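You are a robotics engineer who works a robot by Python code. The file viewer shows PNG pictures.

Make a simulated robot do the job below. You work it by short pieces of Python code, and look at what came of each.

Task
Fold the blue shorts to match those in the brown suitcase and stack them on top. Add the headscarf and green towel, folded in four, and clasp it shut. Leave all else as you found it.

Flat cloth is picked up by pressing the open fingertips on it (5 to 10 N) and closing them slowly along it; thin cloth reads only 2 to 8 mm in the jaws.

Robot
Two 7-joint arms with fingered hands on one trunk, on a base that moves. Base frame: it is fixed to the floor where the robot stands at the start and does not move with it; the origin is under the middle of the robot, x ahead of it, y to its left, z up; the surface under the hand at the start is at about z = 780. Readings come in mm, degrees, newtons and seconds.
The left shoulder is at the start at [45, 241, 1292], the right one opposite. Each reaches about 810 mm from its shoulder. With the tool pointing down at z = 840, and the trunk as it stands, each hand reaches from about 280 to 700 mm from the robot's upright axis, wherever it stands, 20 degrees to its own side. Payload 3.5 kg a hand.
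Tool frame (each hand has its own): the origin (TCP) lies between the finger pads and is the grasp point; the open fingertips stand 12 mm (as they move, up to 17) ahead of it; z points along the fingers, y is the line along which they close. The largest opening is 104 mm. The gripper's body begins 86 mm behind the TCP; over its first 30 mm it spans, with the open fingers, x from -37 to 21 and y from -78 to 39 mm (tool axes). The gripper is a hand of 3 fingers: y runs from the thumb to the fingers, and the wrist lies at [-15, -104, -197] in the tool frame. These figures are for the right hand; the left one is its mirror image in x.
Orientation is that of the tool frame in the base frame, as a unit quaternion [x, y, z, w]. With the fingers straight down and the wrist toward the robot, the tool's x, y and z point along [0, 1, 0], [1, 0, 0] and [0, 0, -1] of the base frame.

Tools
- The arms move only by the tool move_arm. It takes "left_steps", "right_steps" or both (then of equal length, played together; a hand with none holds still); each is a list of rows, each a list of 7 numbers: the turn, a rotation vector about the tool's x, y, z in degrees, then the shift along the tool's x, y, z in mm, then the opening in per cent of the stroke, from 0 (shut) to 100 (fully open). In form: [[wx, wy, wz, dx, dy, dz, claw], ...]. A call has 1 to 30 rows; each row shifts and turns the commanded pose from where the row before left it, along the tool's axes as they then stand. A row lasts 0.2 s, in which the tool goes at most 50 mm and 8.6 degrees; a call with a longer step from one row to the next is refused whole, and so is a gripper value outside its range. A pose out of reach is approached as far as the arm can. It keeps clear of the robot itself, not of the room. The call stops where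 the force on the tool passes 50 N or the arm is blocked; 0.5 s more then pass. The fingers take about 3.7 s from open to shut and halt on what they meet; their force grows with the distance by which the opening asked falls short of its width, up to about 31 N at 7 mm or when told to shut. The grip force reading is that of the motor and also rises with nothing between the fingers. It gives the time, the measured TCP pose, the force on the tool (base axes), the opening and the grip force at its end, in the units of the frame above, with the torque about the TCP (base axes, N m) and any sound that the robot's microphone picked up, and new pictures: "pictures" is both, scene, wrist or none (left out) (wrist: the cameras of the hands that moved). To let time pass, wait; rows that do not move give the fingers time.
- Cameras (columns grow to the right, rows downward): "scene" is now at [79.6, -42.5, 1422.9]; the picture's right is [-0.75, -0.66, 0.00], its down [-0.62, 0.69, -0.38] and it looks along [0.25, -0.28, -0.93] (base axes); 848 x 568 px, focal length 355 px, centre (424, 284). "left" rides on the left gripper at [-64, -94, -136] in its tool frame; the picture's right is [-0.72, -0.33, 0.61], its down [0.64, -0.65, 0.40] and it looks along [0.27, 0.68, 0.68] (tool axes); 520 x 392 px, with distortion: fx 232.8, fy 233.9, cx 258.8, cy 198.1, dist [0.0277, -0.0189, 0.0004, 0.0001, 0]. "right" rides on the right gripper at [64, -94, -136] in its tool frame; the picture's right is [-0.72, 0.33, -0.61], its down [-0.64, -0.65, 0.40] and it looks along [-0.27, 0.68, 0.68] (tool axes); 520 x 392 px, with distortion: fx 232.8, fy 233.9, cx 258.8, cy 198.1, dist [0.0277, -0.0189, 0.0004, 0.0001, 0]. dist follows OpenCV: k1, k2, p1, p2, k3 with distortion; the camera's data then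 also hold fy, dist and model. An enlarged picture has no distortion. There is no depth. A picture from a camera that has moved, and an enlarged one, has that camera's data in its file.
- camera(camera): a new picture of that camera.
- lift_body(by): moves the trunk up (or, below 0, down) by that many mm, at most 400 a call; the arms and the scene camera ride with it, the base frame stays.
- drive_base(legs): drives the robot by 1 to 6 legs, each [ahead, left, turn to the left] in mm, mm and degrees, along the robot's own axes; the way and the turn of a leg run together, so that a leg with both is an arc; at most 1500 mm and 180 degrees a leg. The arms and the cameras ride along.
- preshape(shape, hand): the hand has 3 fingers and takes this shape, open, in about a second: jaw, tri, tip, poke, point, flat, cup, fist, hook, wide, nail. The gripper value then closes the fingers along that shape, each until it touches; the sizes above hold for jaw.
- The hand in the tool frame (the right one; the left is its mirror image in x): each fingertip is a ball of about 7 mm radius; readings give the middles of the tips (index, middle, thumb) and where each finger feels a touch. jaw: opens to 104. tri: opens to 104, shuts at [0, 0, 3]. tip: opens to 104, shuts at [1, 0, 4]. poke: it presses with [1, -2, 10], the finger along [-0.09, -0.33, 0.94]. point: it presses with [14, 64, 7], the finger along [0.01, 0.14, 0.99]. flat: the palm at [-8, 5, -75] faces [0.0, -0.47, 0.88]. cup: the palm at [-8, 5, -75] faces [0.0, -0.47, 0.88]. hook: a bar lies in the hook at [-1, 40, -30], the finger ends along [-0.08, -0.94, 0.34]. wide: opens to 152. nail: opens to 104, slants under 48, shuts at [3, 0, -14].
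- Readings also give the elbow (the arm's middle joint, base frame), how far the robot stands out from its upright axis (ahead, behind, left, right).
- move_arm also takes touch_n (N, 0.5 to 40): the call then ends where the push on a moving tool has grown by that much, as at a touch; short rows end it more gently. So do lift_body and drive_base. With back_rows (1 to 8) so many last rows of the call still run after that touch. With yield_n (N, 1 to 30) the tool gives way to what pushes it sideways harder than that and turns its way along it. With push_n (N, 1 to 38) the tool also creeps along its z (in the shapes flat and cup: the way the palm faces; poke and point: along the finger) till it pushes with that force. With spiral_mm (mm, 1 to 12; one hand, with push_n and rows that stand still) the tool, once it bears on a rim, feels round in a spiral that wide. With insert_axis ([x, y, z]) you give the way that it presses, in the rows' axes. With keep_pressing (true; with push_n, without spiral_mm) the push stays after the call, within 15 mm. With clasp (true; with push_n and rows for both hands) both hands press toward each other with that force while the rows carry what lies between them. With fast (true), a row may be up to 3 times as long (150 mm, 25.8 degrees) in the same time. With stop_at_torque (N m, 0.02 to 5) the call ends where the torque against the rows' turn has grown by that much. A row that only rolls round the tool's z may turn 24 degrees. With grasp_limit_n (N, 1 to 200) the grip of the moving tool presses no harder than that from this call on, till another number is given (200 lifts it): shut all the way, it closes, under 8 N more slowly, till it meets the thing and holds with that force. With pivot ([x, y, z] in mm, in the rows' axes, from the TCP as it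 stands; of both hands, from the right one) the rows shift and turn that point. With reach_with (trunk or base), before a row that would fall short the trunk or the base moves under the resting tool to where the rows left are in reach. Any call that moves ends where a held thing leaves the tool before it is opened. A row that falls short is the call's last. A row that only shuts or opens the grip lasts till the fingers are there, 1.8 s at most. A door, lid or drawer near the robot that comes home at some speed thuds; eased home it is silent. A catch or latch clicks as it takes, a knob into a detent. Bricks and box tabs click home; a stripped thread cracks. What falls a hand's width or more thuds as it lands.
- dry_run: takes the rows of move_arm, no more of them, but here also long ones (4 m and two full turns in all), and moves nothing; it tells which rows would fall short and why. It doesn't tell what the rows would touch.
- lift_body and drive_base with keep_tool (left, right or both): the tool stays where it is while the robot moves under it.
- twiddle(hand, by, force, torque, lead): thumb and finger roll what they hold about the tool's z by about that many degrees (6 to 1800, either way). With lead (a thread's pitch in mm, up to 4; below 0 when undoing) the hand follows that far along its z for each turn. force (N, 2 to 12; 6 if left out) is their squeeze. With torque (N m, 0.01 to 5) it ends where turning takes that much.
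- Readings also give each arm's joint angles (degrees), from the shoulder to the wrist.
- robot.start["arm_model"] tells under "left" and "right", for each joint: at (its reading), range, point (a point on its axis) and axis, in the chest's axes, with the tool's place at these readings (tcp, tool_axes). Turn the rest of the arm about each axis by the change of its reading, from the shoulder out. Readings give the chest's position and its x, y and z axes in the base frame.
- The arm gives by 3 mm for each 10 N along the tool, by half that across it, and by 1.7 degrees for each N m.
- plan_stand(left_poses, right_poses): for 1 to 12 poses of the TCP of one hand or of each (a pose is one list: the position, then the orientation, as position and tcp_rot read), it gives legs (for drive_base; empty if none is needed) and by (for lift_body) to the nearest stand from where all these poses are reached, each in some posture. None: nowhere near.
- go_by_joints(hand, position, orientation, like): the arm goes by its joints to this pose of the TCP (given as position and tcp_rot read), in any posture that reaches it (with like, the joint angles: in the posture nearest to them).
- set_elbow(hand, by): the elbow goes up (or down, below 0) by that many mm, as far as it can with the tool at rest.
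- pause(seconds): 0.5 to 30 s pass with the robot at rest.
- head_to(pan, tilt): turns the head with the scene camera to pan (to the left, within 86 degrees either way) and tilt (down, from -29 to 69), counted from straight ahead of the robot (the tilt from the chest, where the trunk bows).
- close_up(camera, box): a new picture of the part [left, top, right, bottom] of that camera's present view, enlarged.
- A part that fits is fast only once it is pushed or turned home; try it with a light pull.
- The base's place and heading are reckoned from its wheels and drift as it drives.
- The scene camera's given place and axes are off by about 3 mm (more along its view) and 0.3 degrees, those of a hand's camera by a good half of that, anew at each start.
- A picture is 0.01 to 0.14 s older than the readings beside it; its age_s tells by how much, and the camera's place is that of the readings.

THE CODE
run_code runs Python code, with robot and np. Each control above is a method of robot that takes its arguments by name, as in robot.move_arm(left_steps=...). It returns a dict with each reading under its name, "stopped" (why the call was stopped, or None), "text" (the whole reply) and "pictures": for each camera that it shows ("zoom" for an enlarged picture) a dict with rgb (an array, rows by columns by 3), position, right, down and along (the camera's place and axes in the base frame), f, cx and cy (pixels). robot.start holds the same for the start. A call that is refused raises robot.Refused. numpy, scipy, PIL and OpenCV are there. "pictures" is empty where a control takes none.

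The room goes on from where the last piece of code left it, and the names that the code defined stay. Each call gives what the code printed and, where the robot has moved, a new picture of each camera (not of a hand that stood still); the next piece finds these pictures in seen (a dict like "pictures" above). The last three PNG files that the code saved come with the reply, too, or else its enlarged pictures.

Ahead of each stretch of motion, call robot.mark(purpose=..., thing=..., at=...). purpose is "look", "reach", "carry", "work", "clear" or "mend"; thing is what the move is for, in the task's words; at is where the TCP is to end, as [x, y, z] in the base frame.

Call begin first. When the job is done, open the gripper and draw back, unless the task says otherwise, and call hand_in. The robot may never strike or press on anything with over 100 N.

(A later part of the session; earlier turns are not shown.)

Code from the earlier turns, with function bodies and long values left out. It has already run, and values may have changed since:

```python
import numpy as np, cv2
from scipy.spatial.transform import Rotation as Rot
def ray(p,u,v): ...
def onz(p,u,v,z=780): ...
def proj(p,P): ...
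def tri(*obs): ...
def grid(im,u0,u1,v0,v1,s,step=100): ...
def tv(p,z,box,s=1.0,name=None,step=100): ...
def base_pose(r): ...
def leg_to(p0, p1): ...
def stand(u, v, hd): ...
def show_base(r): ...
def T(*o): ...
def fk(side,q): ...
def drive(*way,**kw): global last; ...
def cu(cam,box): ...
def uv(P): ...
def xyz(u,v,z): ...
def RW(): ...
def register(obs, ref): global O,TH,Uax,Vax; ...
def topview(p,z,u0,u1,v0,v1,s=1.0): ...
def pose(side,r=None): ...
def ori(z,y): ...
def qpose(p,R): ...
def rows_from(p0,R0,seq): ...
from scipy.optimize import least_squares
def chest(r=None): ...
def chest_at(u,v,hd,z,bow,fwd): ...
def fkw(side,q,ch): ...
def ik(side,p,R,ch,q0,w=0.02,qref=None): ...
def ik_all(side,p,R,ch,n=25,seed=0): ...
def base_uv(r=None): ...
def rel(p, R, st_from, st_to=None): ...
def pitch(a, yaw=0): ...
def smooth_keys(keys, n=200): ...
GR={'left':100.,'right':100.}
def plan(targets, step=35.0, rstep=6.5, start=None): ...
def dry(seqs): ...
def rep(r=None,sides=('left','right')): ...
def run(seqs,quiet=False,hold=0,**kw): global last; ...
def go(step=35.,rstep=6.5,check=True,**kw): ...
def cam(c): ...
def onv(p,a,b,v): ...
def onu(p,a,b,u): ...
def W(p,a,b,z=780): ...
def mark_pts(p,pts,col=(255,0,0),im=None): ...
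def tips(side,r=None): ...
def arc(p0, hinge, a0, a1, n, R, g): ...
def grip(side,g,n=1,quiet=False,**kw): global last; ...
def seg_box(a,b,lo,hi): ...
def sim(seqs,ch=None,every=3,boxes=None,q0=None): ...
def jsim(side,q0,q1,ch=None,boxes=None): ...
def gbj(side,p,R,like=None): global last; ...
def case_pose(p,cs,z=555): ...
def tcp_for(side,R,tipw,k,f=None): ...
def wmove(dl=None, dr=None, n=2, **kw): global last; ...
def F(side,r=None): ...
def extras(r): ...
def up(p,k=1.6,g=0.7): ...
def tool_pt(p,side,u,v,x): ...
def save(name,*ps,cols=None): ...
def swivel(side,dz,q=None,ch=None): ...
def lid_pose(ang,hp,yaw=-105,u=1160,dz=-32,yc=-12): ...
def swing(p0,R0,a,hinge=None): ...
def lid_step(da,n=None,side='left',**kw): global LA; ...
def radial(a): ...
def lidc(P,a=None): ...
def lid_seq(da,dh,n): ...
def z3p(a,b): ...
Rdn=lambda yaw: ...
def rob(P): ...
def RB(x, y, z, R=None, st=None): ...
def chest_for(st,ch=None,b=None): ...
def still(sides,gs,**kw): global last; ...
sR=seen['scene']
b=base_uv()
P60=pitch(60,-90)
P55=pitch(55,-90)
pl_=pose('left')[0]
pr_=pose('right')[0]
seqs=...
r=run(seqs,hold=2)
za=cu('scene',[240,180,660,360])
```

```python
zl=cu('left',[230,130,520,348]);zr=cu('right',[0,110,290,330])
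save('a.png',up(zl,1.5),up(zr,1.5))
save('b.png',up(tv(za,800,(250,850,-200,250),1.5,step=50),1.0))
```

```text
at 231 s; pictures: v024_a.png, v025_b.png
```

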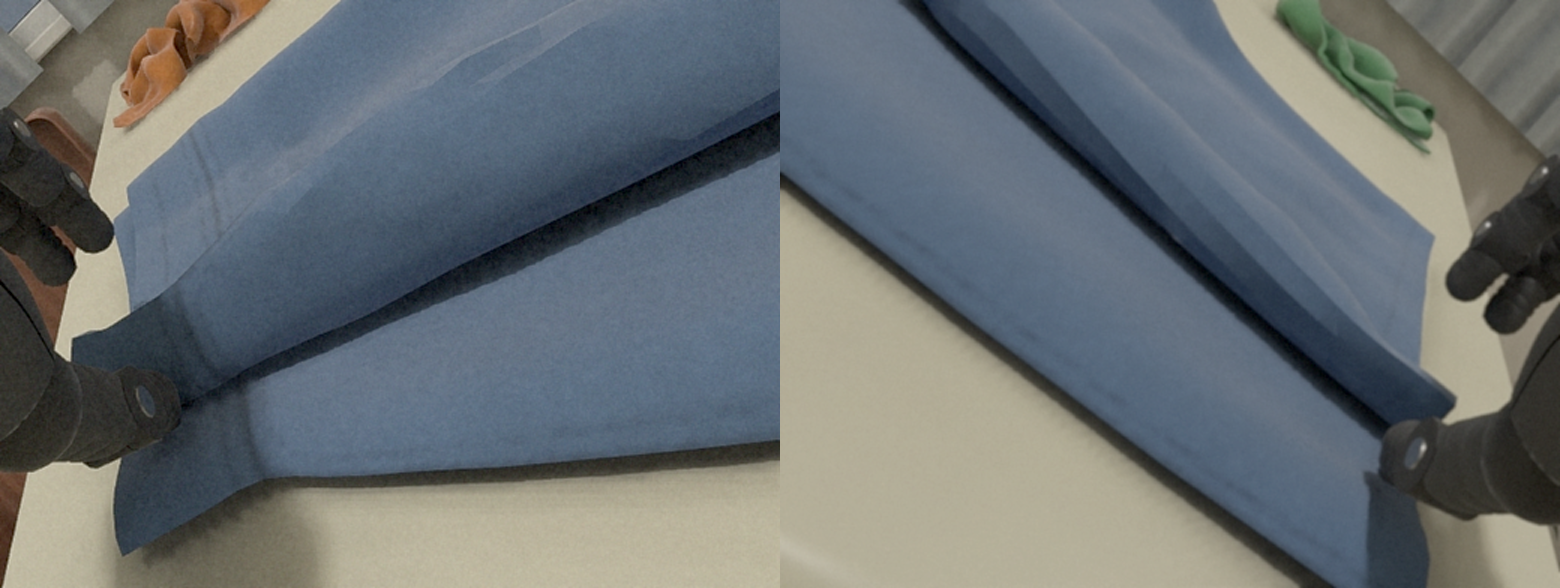

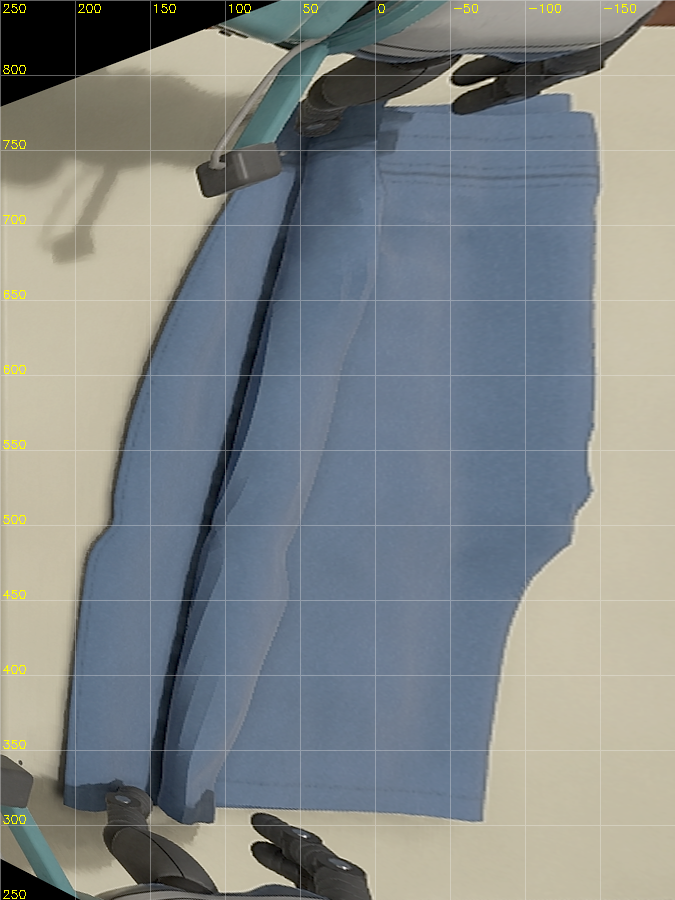

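```python
P98=pitch(98,-90)
def ftip(g): return np.array([0,7+0.52*g,4.])
def F_at(P,R,g): return np.array(P,float)-R@ftip(g)
g=75
pl_=pose('left')[0];pr_=pose('right')[0]
seqs=plan({'left':[(pl_+[-5,8,35],pitch(65,-90),60),(F_at([690,-35,850],P98,g),P98,g),(F_at([685,-30,809],P98,g),P98,g)],
           'right':[(pr_+[5,0,40],pitch(68,-90),60),(F_at([395,45,850],P98,g),P98,g),(F_at([400,50,809],P98,g),P98,g)]},step=22)
s2_=plan({'left':[(F_at([685,125,807],P98,g),P98,g),(F_at([685,140,850],P98,g),P98,g)],'right':[(F_at([400,200,807],P98,g),P98,g),(F_at([400,212,850],P98,g),P98,g)]},step=14,start={s:seqs[s][-1][:2] for s in seqs})
for s in seqs: s2_[s]=[(p,R,g) for p,R,_ in s2_[s]]
allq={s:seqs[s]+s2_[s] for s in seqs};sim(allq,every=0)
if dry(allq):
    robot.mark(purpose="work",thing="blue shorts",at=list(xyz(*s2_['right'][-1][0])))
    r=run(seqs,quiet=True);print(tips('left'),tips('right'),F('left'),F('right'))
    r=run(s2_)
    za=cu('scene',[240,180,660,360]);save('a.png',up(za,1.0))
```

```text
left min clear 149 max err 0.0 min margin 1 q end [  90.   19.  -48.  105.   47. -114.   54.] elbow [900. 365. 904.]
right min clear 169 max err 0.0 min margin 8 q end [132.  53. -94. 132.  79. -87.  83.] elbow [ 112.  395. 1057.]
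DRY: every row is in reach
[[679.9 -29.6 809.5]
 [695.8 -29.6 810. ]
 [685.1  62.2 823.1]] [[406.2  51.5 808.7]
 [389.   50.4 808.7]
 [400.1 142.7 822.4]] [-0.2  0.2 -0.1] [0.4 0.6 0.2]
left p [684.9 183.9 860.2] z [-0.    0.14 -0.99] y [-0.   -0.99 -0.14] F [-0.8 -0.3 -0.7] open 80.0 grip 0.0 elb [929. 366. 947.] q [ 100.   25.  -60.  104.   58. -104.   61.]
right p [400.2 256.4 860.3] z [-0.    0.14 -0.99] y [ 0.   -0.99 -0.14] F [ 0.8 -0.1 -0.2] open 78.9 grip 0.1 elb [ 114.  395. 1062.] q [134.  53. -96. 132.  80. -86.  83.]
t 236.4 stopped None {"left joints allow a turn about the tool's z of": [130.0, -110.0], "right joints allow a turn about the tool's z of": [130.0, -230.0], 'stops so far': 1}
at 236 s; pictures: scene, right, left, v026_a.png
```

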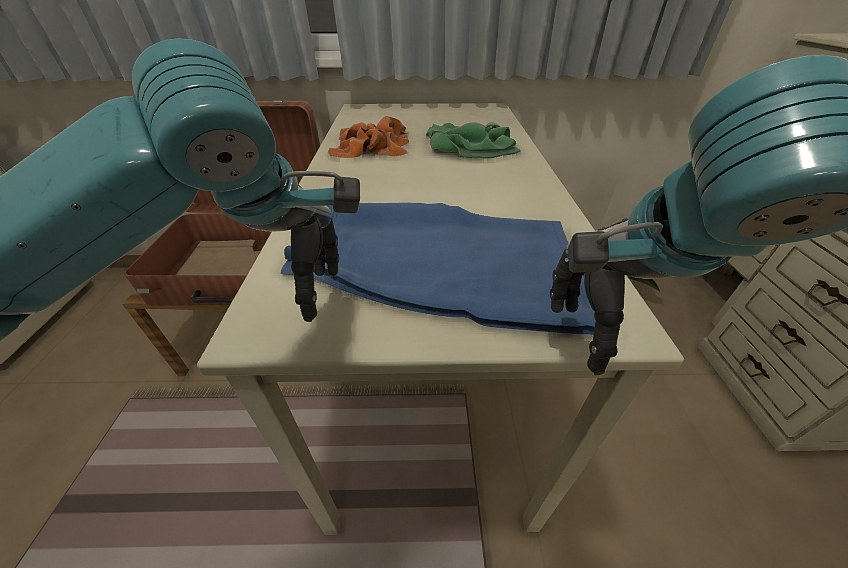

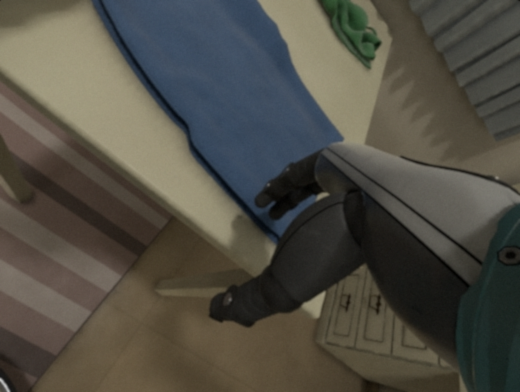

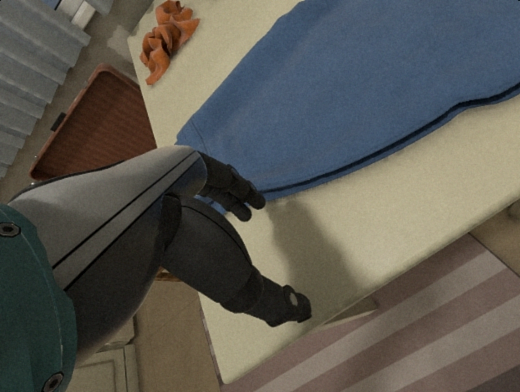

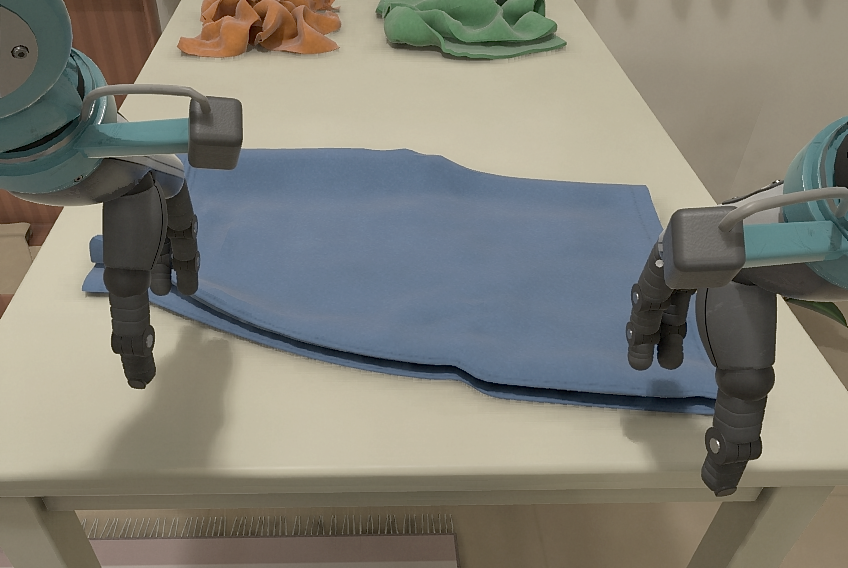

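```python
robot.mark(purpose="mend",thing="blue shorts",at=list(xyz(762,60,820)))
pl_=pose('left')[0]
r=go(left=[(pl_+[20,-40,20],P98,g),(F_at([762,-35,862],P98,g),P98,g)],step=30)
za=cu('scene',[250,200,370,290]);zl=cu('left',[200,150,400,330]);save('a.png',up(za,1.0),up(zl,1.3))
```

```text
DRY: every row is in reach
left p [762.7  10.2 873.7] z [ 0.    0.14 -0.99] y [-0.   -0.99 -0.14] F [-0.8 -0.  -0.4] open 80.0 grip 0.0 elb [ 858.  342. 1003.] q [112.  11. -62.  42.  58. -82.  22.]
t 238.3 stopped None {"left joints allow a turn about the tool's z of": [30.0, -40.0], 'stops so far': 1}
at 238 s; pictures: scene, left, v027_a.png
```

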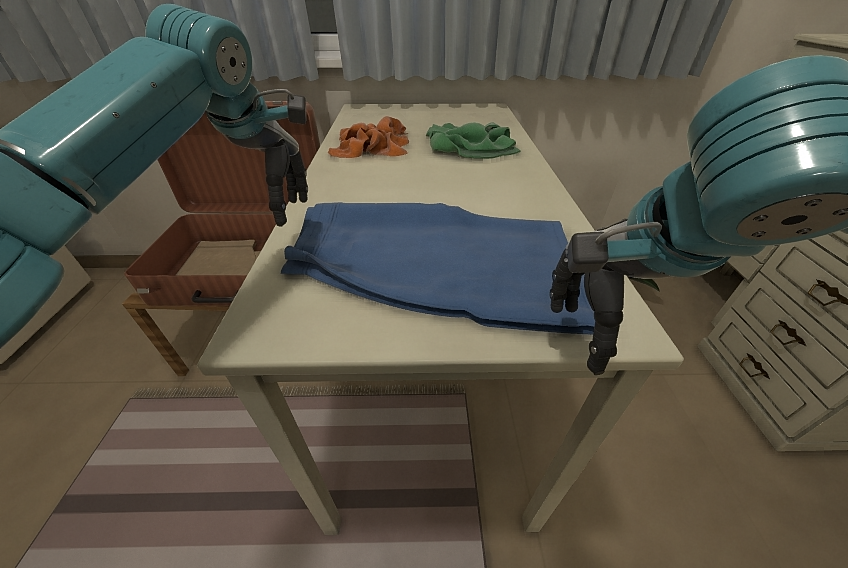

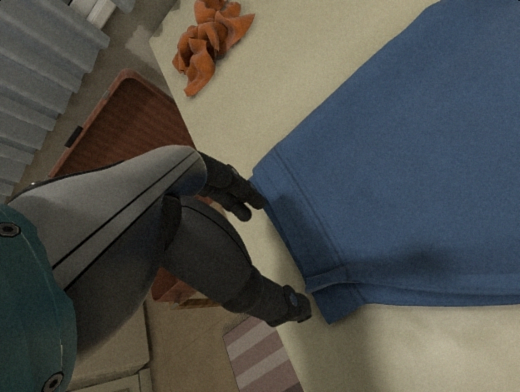

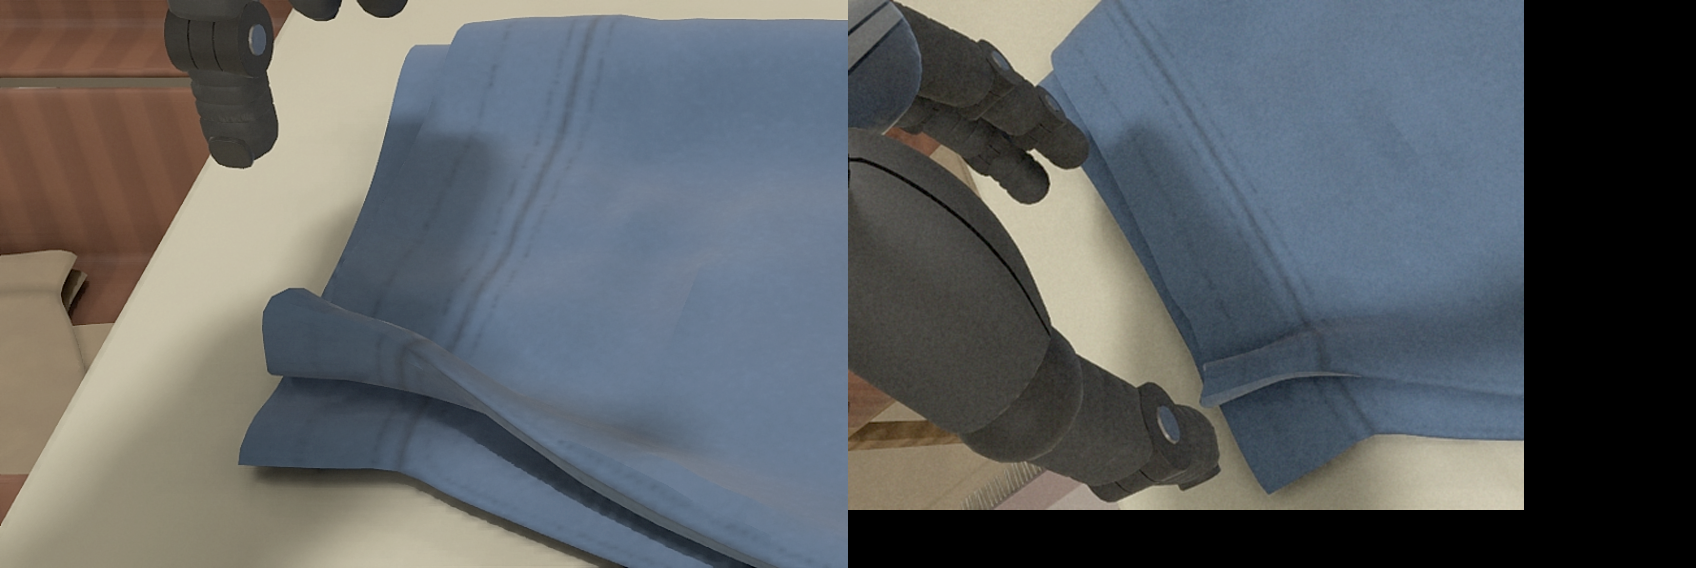

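```python
seqs=plan({'left':[(F_at([762,-15,811],P98,g),P98,g),(F_at([762,30,808],P98,g),P98,g),(F_at([762,72,806],P98,g),P98,g),(F_at([762,100,815],P98,g),P98,g),(F_at([790,115,880],P98,g),P98,g)]},step=12)
if dry(seqs):
    r=run(seqs)
    za=cu('scene',[250,200,370,290]);zl=cu('left',[200,100,400,280]);save('a.png',up(za,1.0),up(zl,1.3))
```

```text
DRY: every row is in reach
left p [788.6 161.  889.2] z [-0.01  0.14 -0.99] y [ 0.   -0.99 -0.14] F [-0.6  0.  -0.6] open 80.0 grip 0.1 elb [990. 402. 969.] q [104.  39. -58. 100.  65. -99.  48.]
t 242.8 stopped None {"left joints allow a turn about the tool's z of": [110.0, -120.0], 'stops so far': 1}
at 243 s; pictures: scene, left, v028_a.png
```

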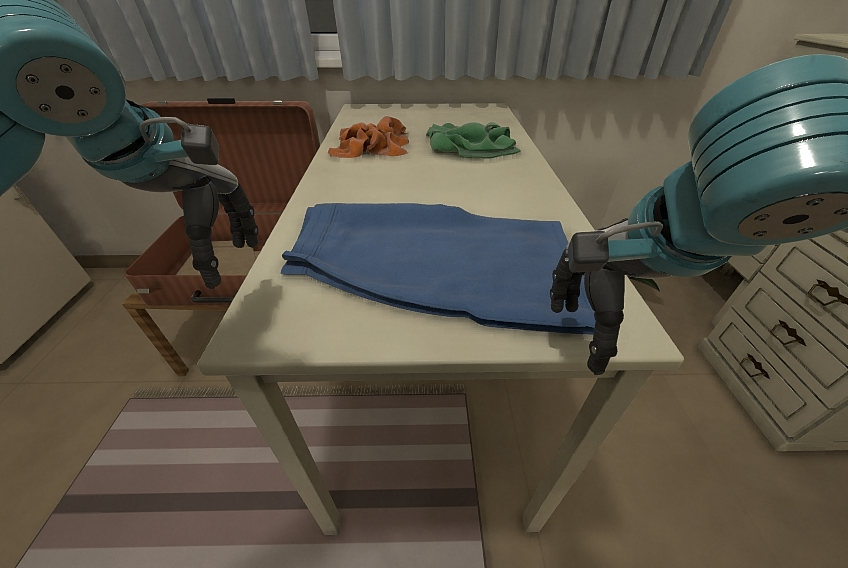

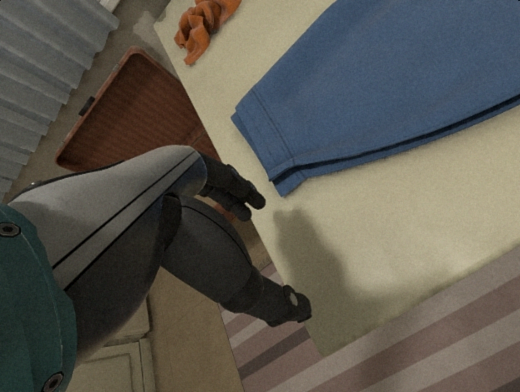

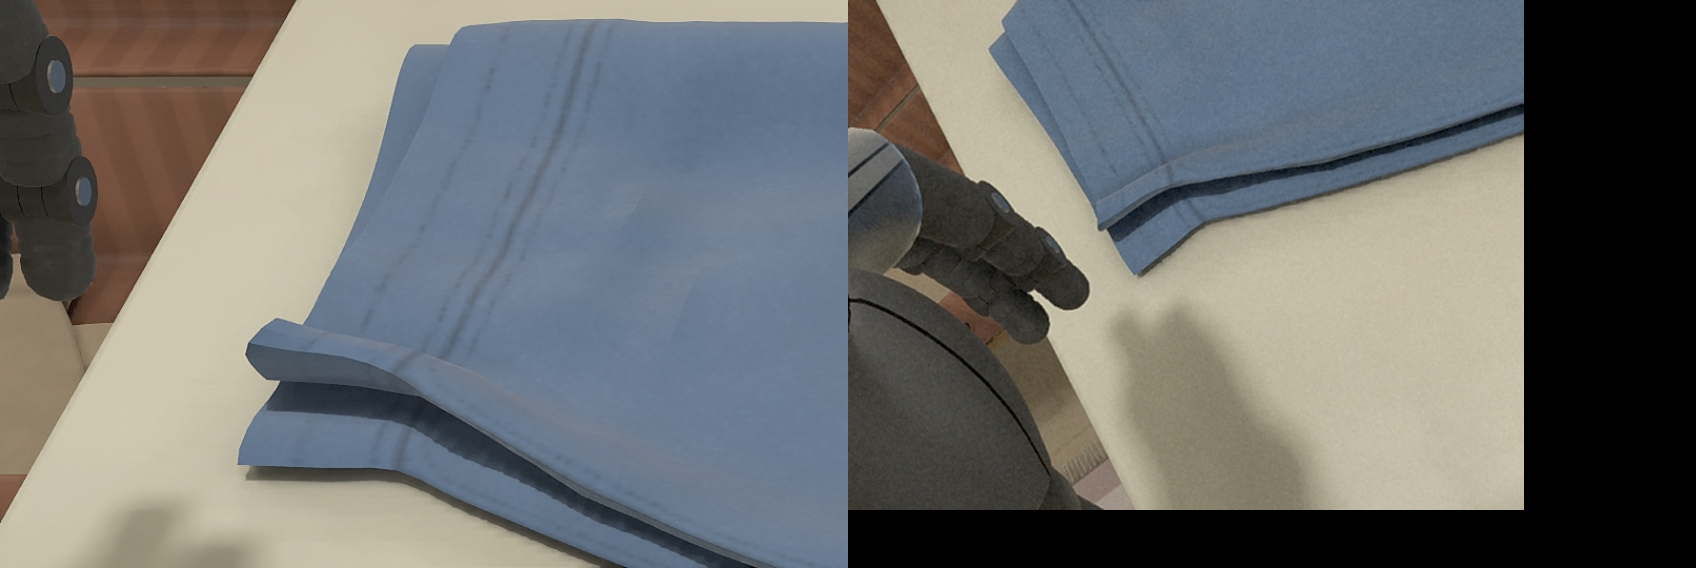

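```python
robot.mark(purpose="reach",thing="blue shorts",at=list(xyz(800,30,850)))
r=robot.lift_body(by=150);last=r;rep(r)
c,Rc=chest();print('chest',rel(c,Rc,base_uv(),(0,0,0))[0],np.degrees(np.arcsin(-Rc[2,0])))
r=drive((1050,640,-125),(1310,130,-168))
```

```text
left p [ 789.1  160.  1037.1] z [-0.    0.14 -0.99] y [ 0.01 -0.99 -0.14] F [-0.4  0.1 -0.5] open 80.0 grip 0.1 elb [ 930.  432. 1091.] q [  86.   25.  -44.   82.   49. -102.   32.]
right p [ 400.6  255.3 1009.6] z [-0.    0.15 -0.99] y [-0.01 -0.99 -0.15] F [ 0.3 -0.4  0.2] open 78.9 grip 0.1 elb [ 139.  419. 1124.] q [  94.   46.  -65.  118.   66. -102.   69.]
t 245.2 stopped None {'stops so far': 1}
chest [  68.9    2.3 1143.8] 10.556206535291551
base uv [1294.5  121.7] hd 189.1 stopped None
at 251 s; pictures: scene, right, left
```

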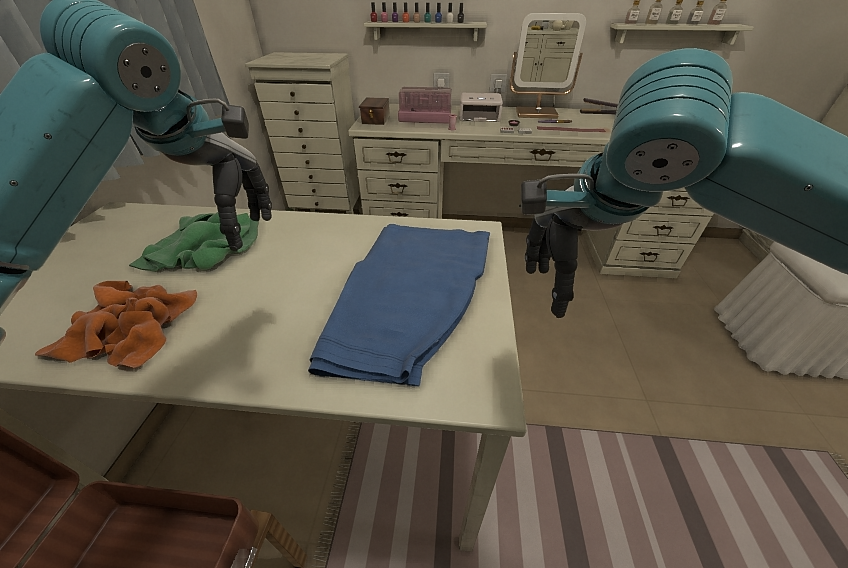

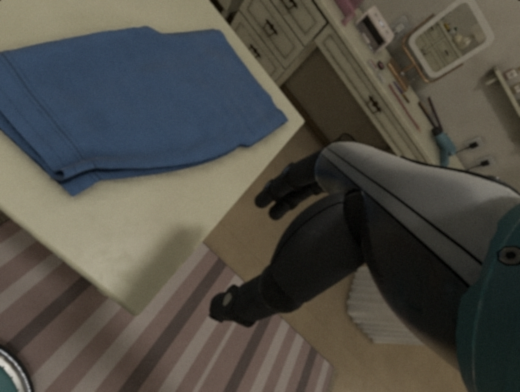

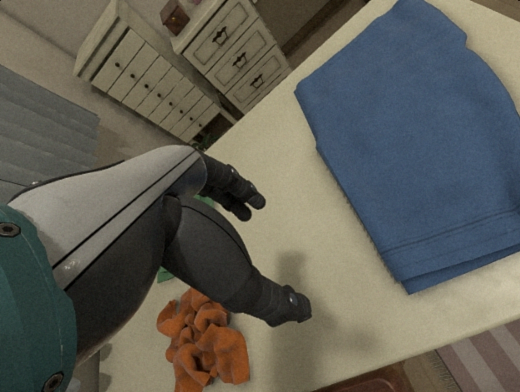

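```python
sR=seen['scene']
zc1=cu('scene',[480,390,560,444]);zc2=cu('scene',[460,200,540,254]);zc3=cu('scene',[0,360,80,414])
save('a.png',zc1,zc2,zc3,cols=2)
print([W(sR,*a).round(0) for a in[(526,429),(501,221),(0,381),(118,203)]])
```

```text
[array([841., 239., 780.]), array([226., 259., 780.]), array([ 817., -649.,  780.]), array([ 200., -901.,  780.])]
at 251 s; pictures: v029_a.png
```

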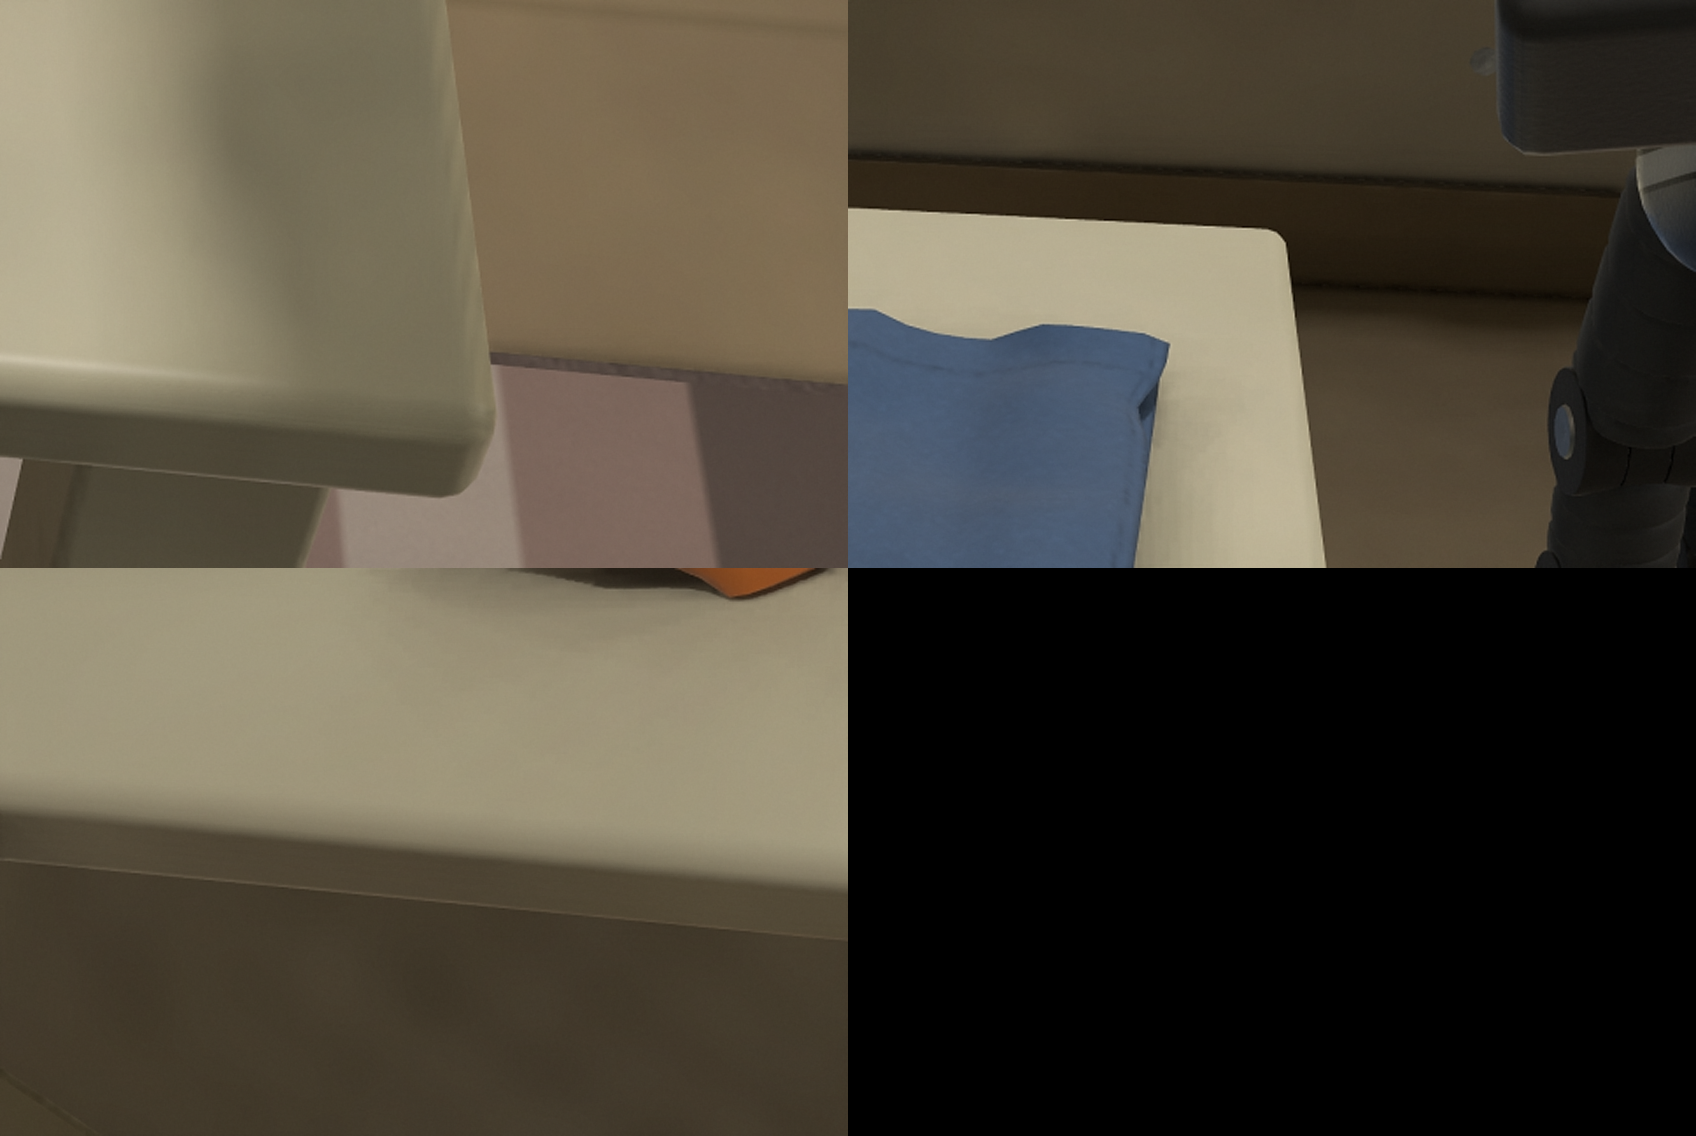

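```python
def reg_lines(cons):
    # cons: list of (point in present uv, axis 0/1, value)
    P=np.array([c[0][:2] for c in cons])
    def tf(x,P):
        c,s=np.cos(x[0]),np.sin(x[0]);return (P-[800,0])@np.array([[c,s],[-s,c]])+[800,0]+x[1:]
    f=lambda x:[tf(x,P)[i][c[1]]-c[2] for i,c in enumerate(cons)]
    s=least_squares(f,[0,0,0.]);A=np.array([[800,0.],[200,-500]])
    print('rot',round(np.degrees(s.x[0]),2),'shift',s.x[1:],'res',s.fun)
    register(A,tf(s.x,A))
reg_lines([(W(zc1,300,400,777),0,843),(W(zc3,20,808-568,777),0,843),(W(zc3,830,885-568,777),0,843),(W(zc1,486,320,778),1,229),(W(zc2,1290-848,280,778),1,229),(W(zc2,1250-848,229,779),0,229)])
show_base(last)
za=cu('scene',[260,210,540,400]);save('a.png',up(tv(za,792,(250,880,-200,260),1.4,step=50),1.0),up(cu('scene',[295,310,445,410]),1.0))
```

```text
rot 1.53 shift [  7.4 -13.7] res [-1.4  0.1  0.6 -0.8  0.8  0.8]
TH -27.65 O [-3.7 76.7  0. ] res [array([0., 0.]), array([0., 0.])]
base uv [1298.5  121.1] hd 190.7 stopped None
at 251 s; pictures: v030_a.png
```

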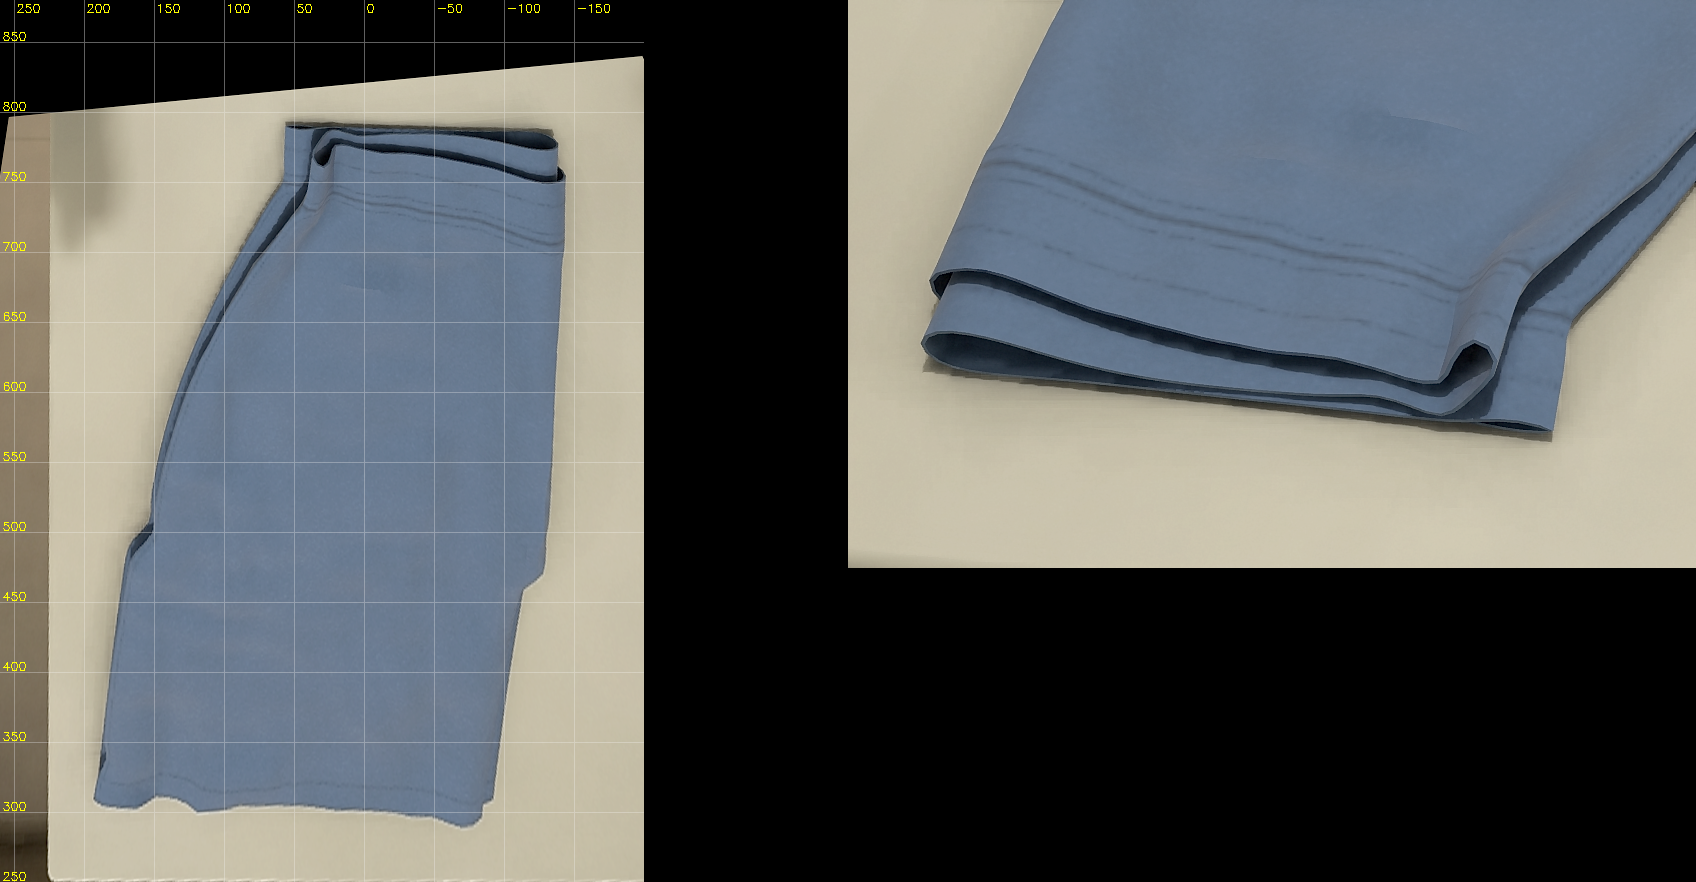

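```python
YW={'left':162,'right':-160};VW={'left':-103,'right':8}
def fing(side,P,pt,g=100,yaw=None):
    R=pitch(pt,YW[side] if yaw is None else yaw);f=np.array([2.5 if side=='left' else -2.5,7+0.52*g,3.8])
    return np.array(P,float)-R@f,R,g
def rotV(R,a): return Rot.from_euler('y',-a,degrees=True).as_matrix()@R   # positive: pitch further down when facing -U
appr={s:[fing(s,[745,VW[s],900],92),fing(s,[740,VW[s],815],92)] for s in YW}
drag={s:[fing(s,[740,VW[s],796],92),fing(s,[765,VW[s],796],85),fing(s,[836,VW[s],796],44)] for s in YW}
clamp={s:[fing(s,[841,VW[s],797],42,g=9)] for s in YW}
up_={s:[([880,VW[s],900],rotV(pitch(42,YW[s]),25),0),([910,VW[s],1030],rotV(pitch(42,YW[s]),45),0)] for s in YW}
seqs=plan({s:appr[s]+drag[s]+clamp[s]+up_[s] for s in YW});sim(seqs,every=4);dry(seqs)
print(rotV(pitch(42,180),45)[:,2])
```

```text
left 0 q [  82.   28.  -43.   89.   50. -101.   32.] err 0.0 elbow [1017. -300. 1073.] clear 341
left 4 q [ 66.  35. -44. 108.  50. -90.  28.] err 0.0 elbow [1066. -325. 1010.] clear 311
left 8 q [ 52.  36. -49. 106.  42. -72.  23.] err 0.0 elbow [1108. -323.  961.] clear 191
left 12 q [ 23.  46. -42. 120.  15. -41.  33.] err 0.0 elbow [1228. -344.  927.] clear 162
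left 16 q [ -7.  31. -21. 111.  -9.   0.  30.] err 0.0 elbow [1339. -267.  882.] clear 184
left 20 q [ 12.  47. -27. 136.  15. -43.  36.] err 0.0 elbow [1269. -345.  926.] clear 239
left 24 q [ 52.  48. -26. 142.  59. -88.  46.] err 0.0 elbow [1143. -372.  998.] clear 370
left 25 q [ 62.  45. -26. 138.  69. -97.  50.] err 0.0 elbow [1111. -367. 1022.] clear 361
left min clear 162 max err 1.9 min margin 1 q end [ 62.  45. -26. 138.  69. -97.  50.] elbow [1111. -367. 1022.]
right 0 q [  92.   42.  -67.  118.   63. -100.   71.] err 0.0 elbow [ 900.  475. 1116.] clear 375
right 4 q [ 87.  24. -77. 112.  48. -94.  75.] err 0.0 elbow [ 877.  384. 1081.] clear 306
right 8 q [ 78.  17. -87. 101.  34. -81.  76.] err 0.0 elbow [ 891.  353. 1026.] clear 191
right 12 q [  67.   18. -101.  113.   -6.  -88.   95.] err 0.0 elbow [920. 361. 972.] clear 160
right 16 q [  57.   12. -117.  102.  -42.  -98.  109.] err 0.0 elbow [958. 340. 925.] clear 181
right 20 q [  67.   15.  -99.  125.  -15. -101.   95.] err 0.0 elbow [918. 347. 974.] clear 230
right 24 q [  82.   10.  -71.  132.   33. -114.   96.] err 0.0 elbow [ 882.  313. 1054.] clear 289
right 25 q [  89.    9.  -66.  129.   47. -114.   99.] err 0.0 elbow [ 874.  310. 1090.] clear 322
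right min clear 160 max err 0.0 min margin 1 q end [  89.    9.  -66.  129.   47. -114.   99.] elbow [ 874.  310. 1090.]
DRY: every row is in reach
[-0.1  0.  -1. ]
at 251 s; pictures: scene
```

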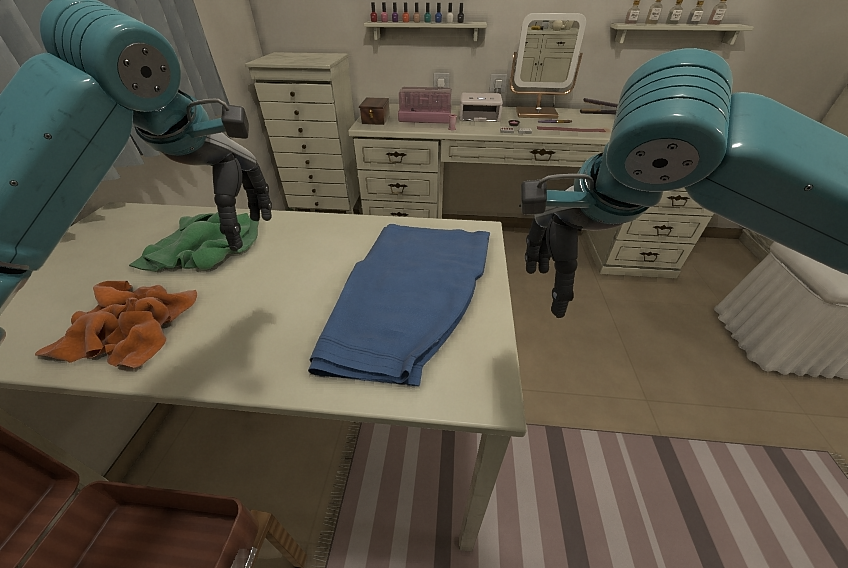

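```python
robot.mark(purpose="reach",thing="blue shorts",at=list(xyz(*appr['right'][-1][0])))
r=go(left=appr['left'],right=appr['right'],step=38,quiet=True)
r=go(left=[fing('left',[740,VW['left'],801],92)],right=[fing('right',[740,VW['right'],801],92)],step=8,quiet=True,check=False)
r=still(('left','right'),[100]*6,push_n=3.5);rep(r);print(tips('left'),tips('right'),r['left_fingertips'])
za=cu('scene',[260,290,500,450]);save('a.png',up(za,1.0))
```

```text
DRY: every row is in reach
left p [ 796.7 -119.   799.4] z [ 0.03 -0.01 -1.  ] y [-0.95  0.31 -0.03] F [0.4 0.3 1.6] open 97.1 grip 0.1 elb [1114. -318.  952.] q [ 50.  36. -49. 105.  40. -71.  22.]
right p [796.3  26.2 798.5] z [ 0.03  0.02 -1.  ] y [-0.94 -0.34 -0.03] F [ 0.1 -0.3  1.3] open 100.9 grip 0.0 elb [ 895.  352. 1016.] q [ 76.  17. -88. 100.  32. -80.  76.]
t 256.4 stopped None {'left_mean force': [0.21, 0.18, 0.56], 'right_mean force': [-0.59, -0.3, 0.28], "left joints allow a turn about the tool's z of": [120.0, -80.0], "right joints allow a turn about the tool's z of": [110.0, -130.0], 'stops so far': 1}
[[ 743.8  -95.9  794.1]
 [ 736.6 -111.6  793.6]
 [ 854.  -137.7  800.1]] [[742.9   0.4 793.5]
 [737.2  16.3 792.7]
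 [851.7  46.6 798.8]] [[-5.7, 57.6, 3.4], [11.4, 59.7, 3.8], [0.1, -60.2, 1.3]]
at 257 s; pictures: scene, right, left, v031_a.png
```

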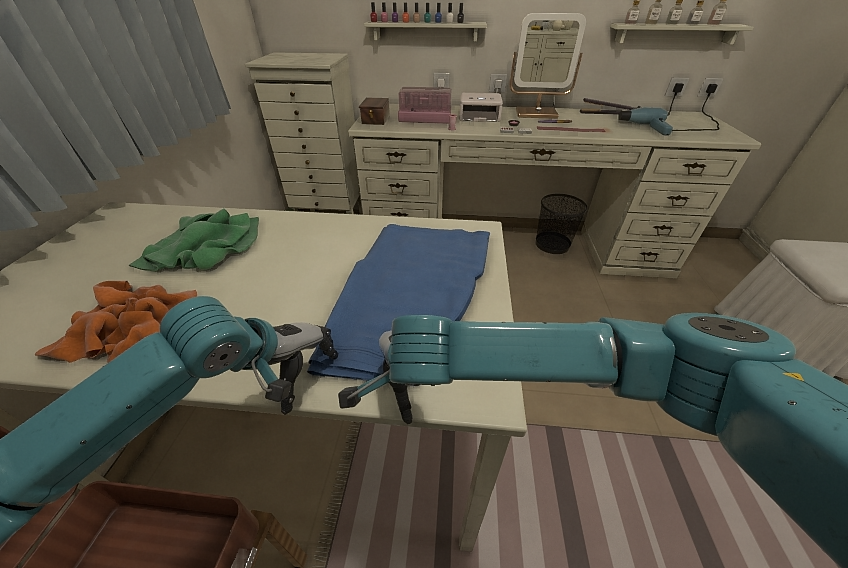

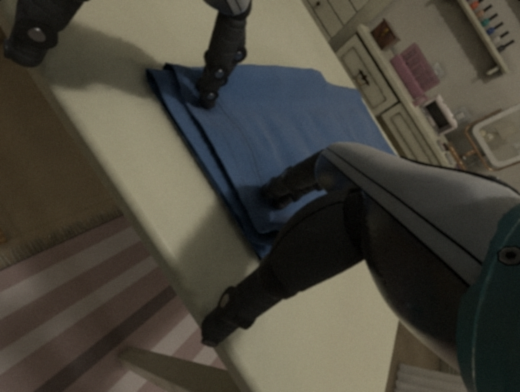

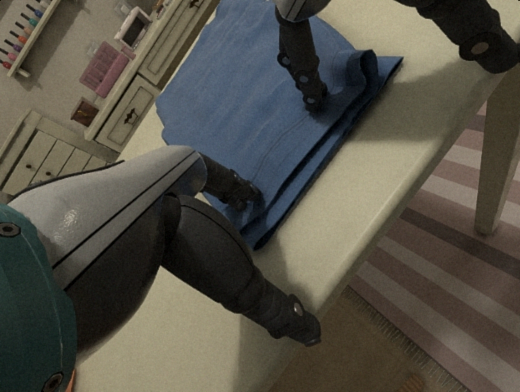

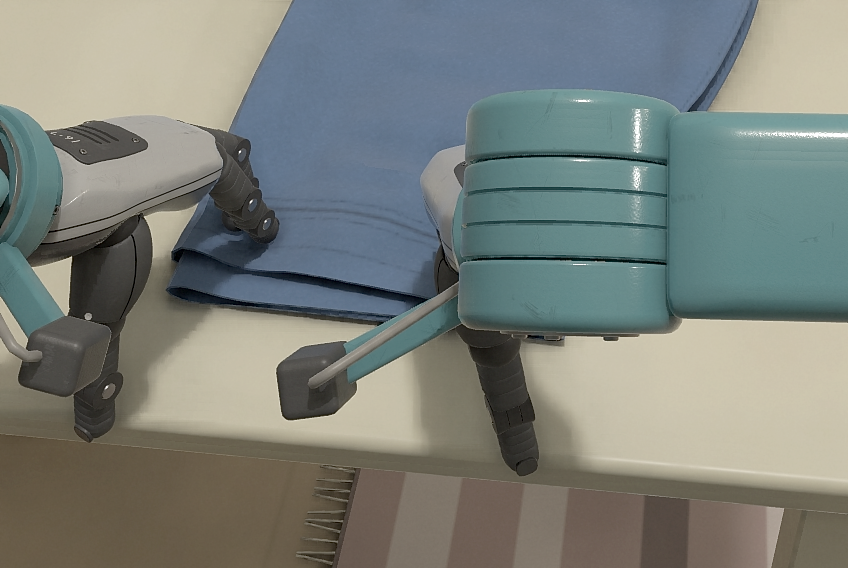

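```python
robot.mark(purpose="work",thing="blue shorts",at=list(xyz(875,20,750)))
zf=792
drag={s:[fing(s,[741,VW[s],zf],92),fing(s,[765,VW[s],zf],85),fing(s,[834,VW[s],zf],44)] for s in YW}
r=go(left=drag['left'],right=drag['right'],step=12,rstep=3.5);print(tips('left'),tips('right'))
za=cu('scene',[260,290,500,450]);save('a.png',up(za,1.0))
```

```text
DRY: every row is in reach
left p [ 876.9 -114.2  752.1] z [-0.68  0.23 -0.69] y [-0.66  0.22  0.72] F [ 2.  -1.1  0.5] open 95.4 grip 0.0 elb [1338. -267.  882.] q [ -7.  32. -21. 110. -11.   2.  33.]
right p [876.2  20.7 751.5] z [-0.67 -0.25 -0.7 ] y [-0.66 -0.23  0.72] F [-1.4  0.4  0.7] open 99.2 grip 0.0 elb [964. 344. 920.] q [  56.   12. -115.  101.  -44.  -96.  109.]
t 260.4 stopped None {"left joints allow a turn about the tool's z of": [270.0, -40.0], "right joints allow a turn about the tool's z of": [90.0, -140.0], 'stops so far': 1}
[[ 838.3  -95.6  791.2]
 [ 831.2 -111.2  792.3]
 [ 915.5 -126.9  709.3]] [[837.3   0.6 791.8]
 [831.   16.3 791. ]
 [913.8  34.1 708. ]]
at 261 s; pictures: scene, right, left, v032_a.png
```

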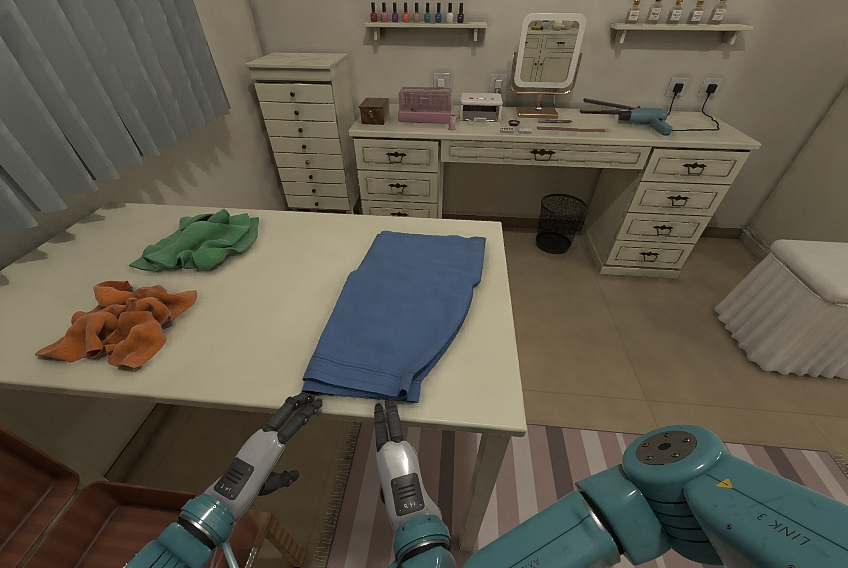

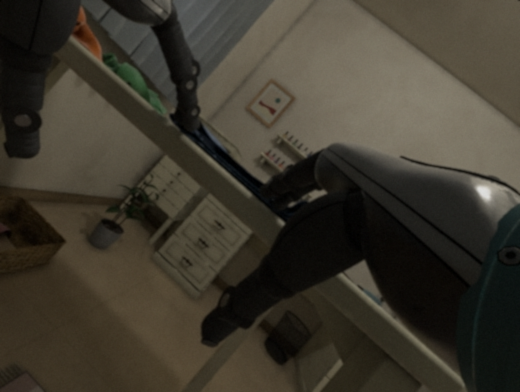

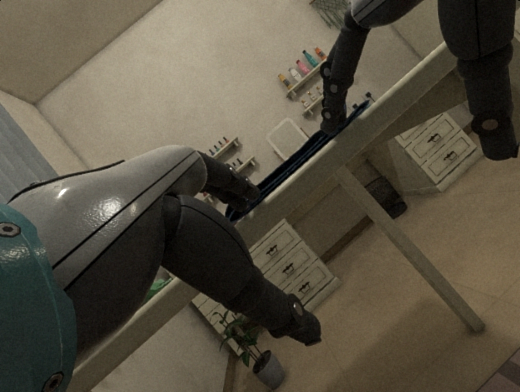

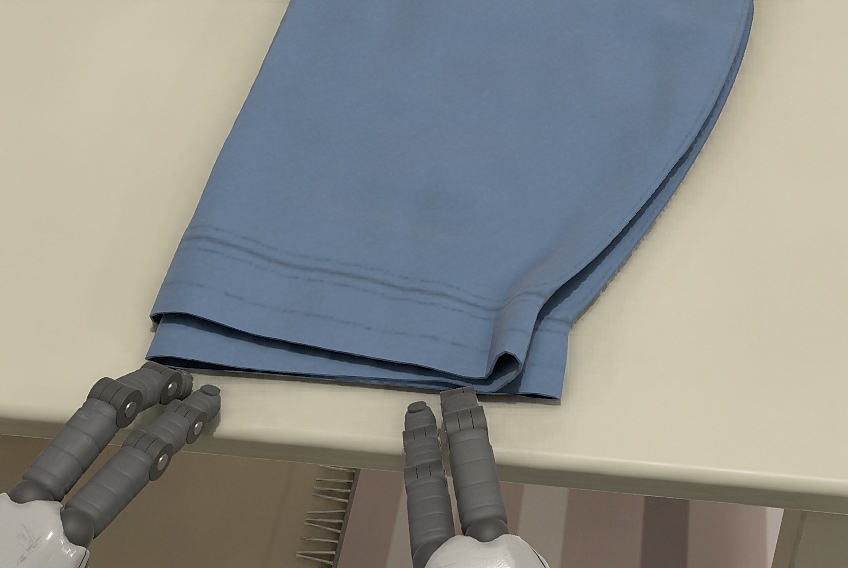

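```python
print('edge',W(za,300,370,784),W(za,560,403,784))
robot.mark(purpose="mend",thing="blue shorts",at=list(xyz(880,20,800)))
re_={s:[fing(s,[830,VW[s],830],55),fing(s,[775,VW[s],835],92),fing(s,[760,VW[s],815],92),fing(s,[760,VW[s],794],92)] for s in YW}
r=go(left=re_['left'],right=re_['right'],step=20,rstep=6.5,quiet=True)
def pdrag(d,n,sides=('left','right'),N=5,pre=4):
    global last
    a={}
    for s in sides:
        v=pose(s)[1].T@np.array(d,float)/n
        a[s+'_steps']=[[0,0,0,0,0,0,GR[s]]]*pre+[[0,0,0,float(v[0]),float(v[1]),float(v[2]),GR[s]]]*n
    r=robot.move_arm(**a,push_n=N);last=r;rep(r,sides);return r
r=pdrag([68,0,0],9);print(tips('left'),tips('right'))
za=cu('scene',[260,290,500,450]);save('a.png',up(za,1.0))
```

```text
edge [812.5 -65.1 784. ] [817.8  57.5 784. ]
DRY: every row is in reach
left p [ 883.1 -119.3  797.3] z [ 0.02 -0.01 -1.  ] y [-0.95  0.3  -0.02] F [-1.8  0.3  6.6] open 94.8 grip 0.0 elb [1178. -350.  948.] q [ 38.  46. -46. 125.  34. -72.  30.]
right p [883.3  24.7 795.9] z [ 0.01  0.01 -1.  ] y [-0.94 -0.34 -0.02] F [-2.8 -1.   4.8] open 98.6 grip 0.0 elb [923. 346. 967.] q [ 65.  15. -85. 114.  20. -95.  81.]
t 267.0 stopped None {"left joints allow a turn about the tool's z of": [210.0, -60.0], "right joints allow a turn about the tool's z of": [30.0, -230.0], 'stops so far': 1}
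[[ 839.4  -99.8  790.9]
 [ 824.1 -112.2  791.1]
 [ 939.4 -137.   797.9]] [[829.8  -1.  792. ]
 [823.1  14.3 791.3]
 [938.8  44.9 795.1]]
at 267 s; pictures: scene, right, left, v033_a.png
```

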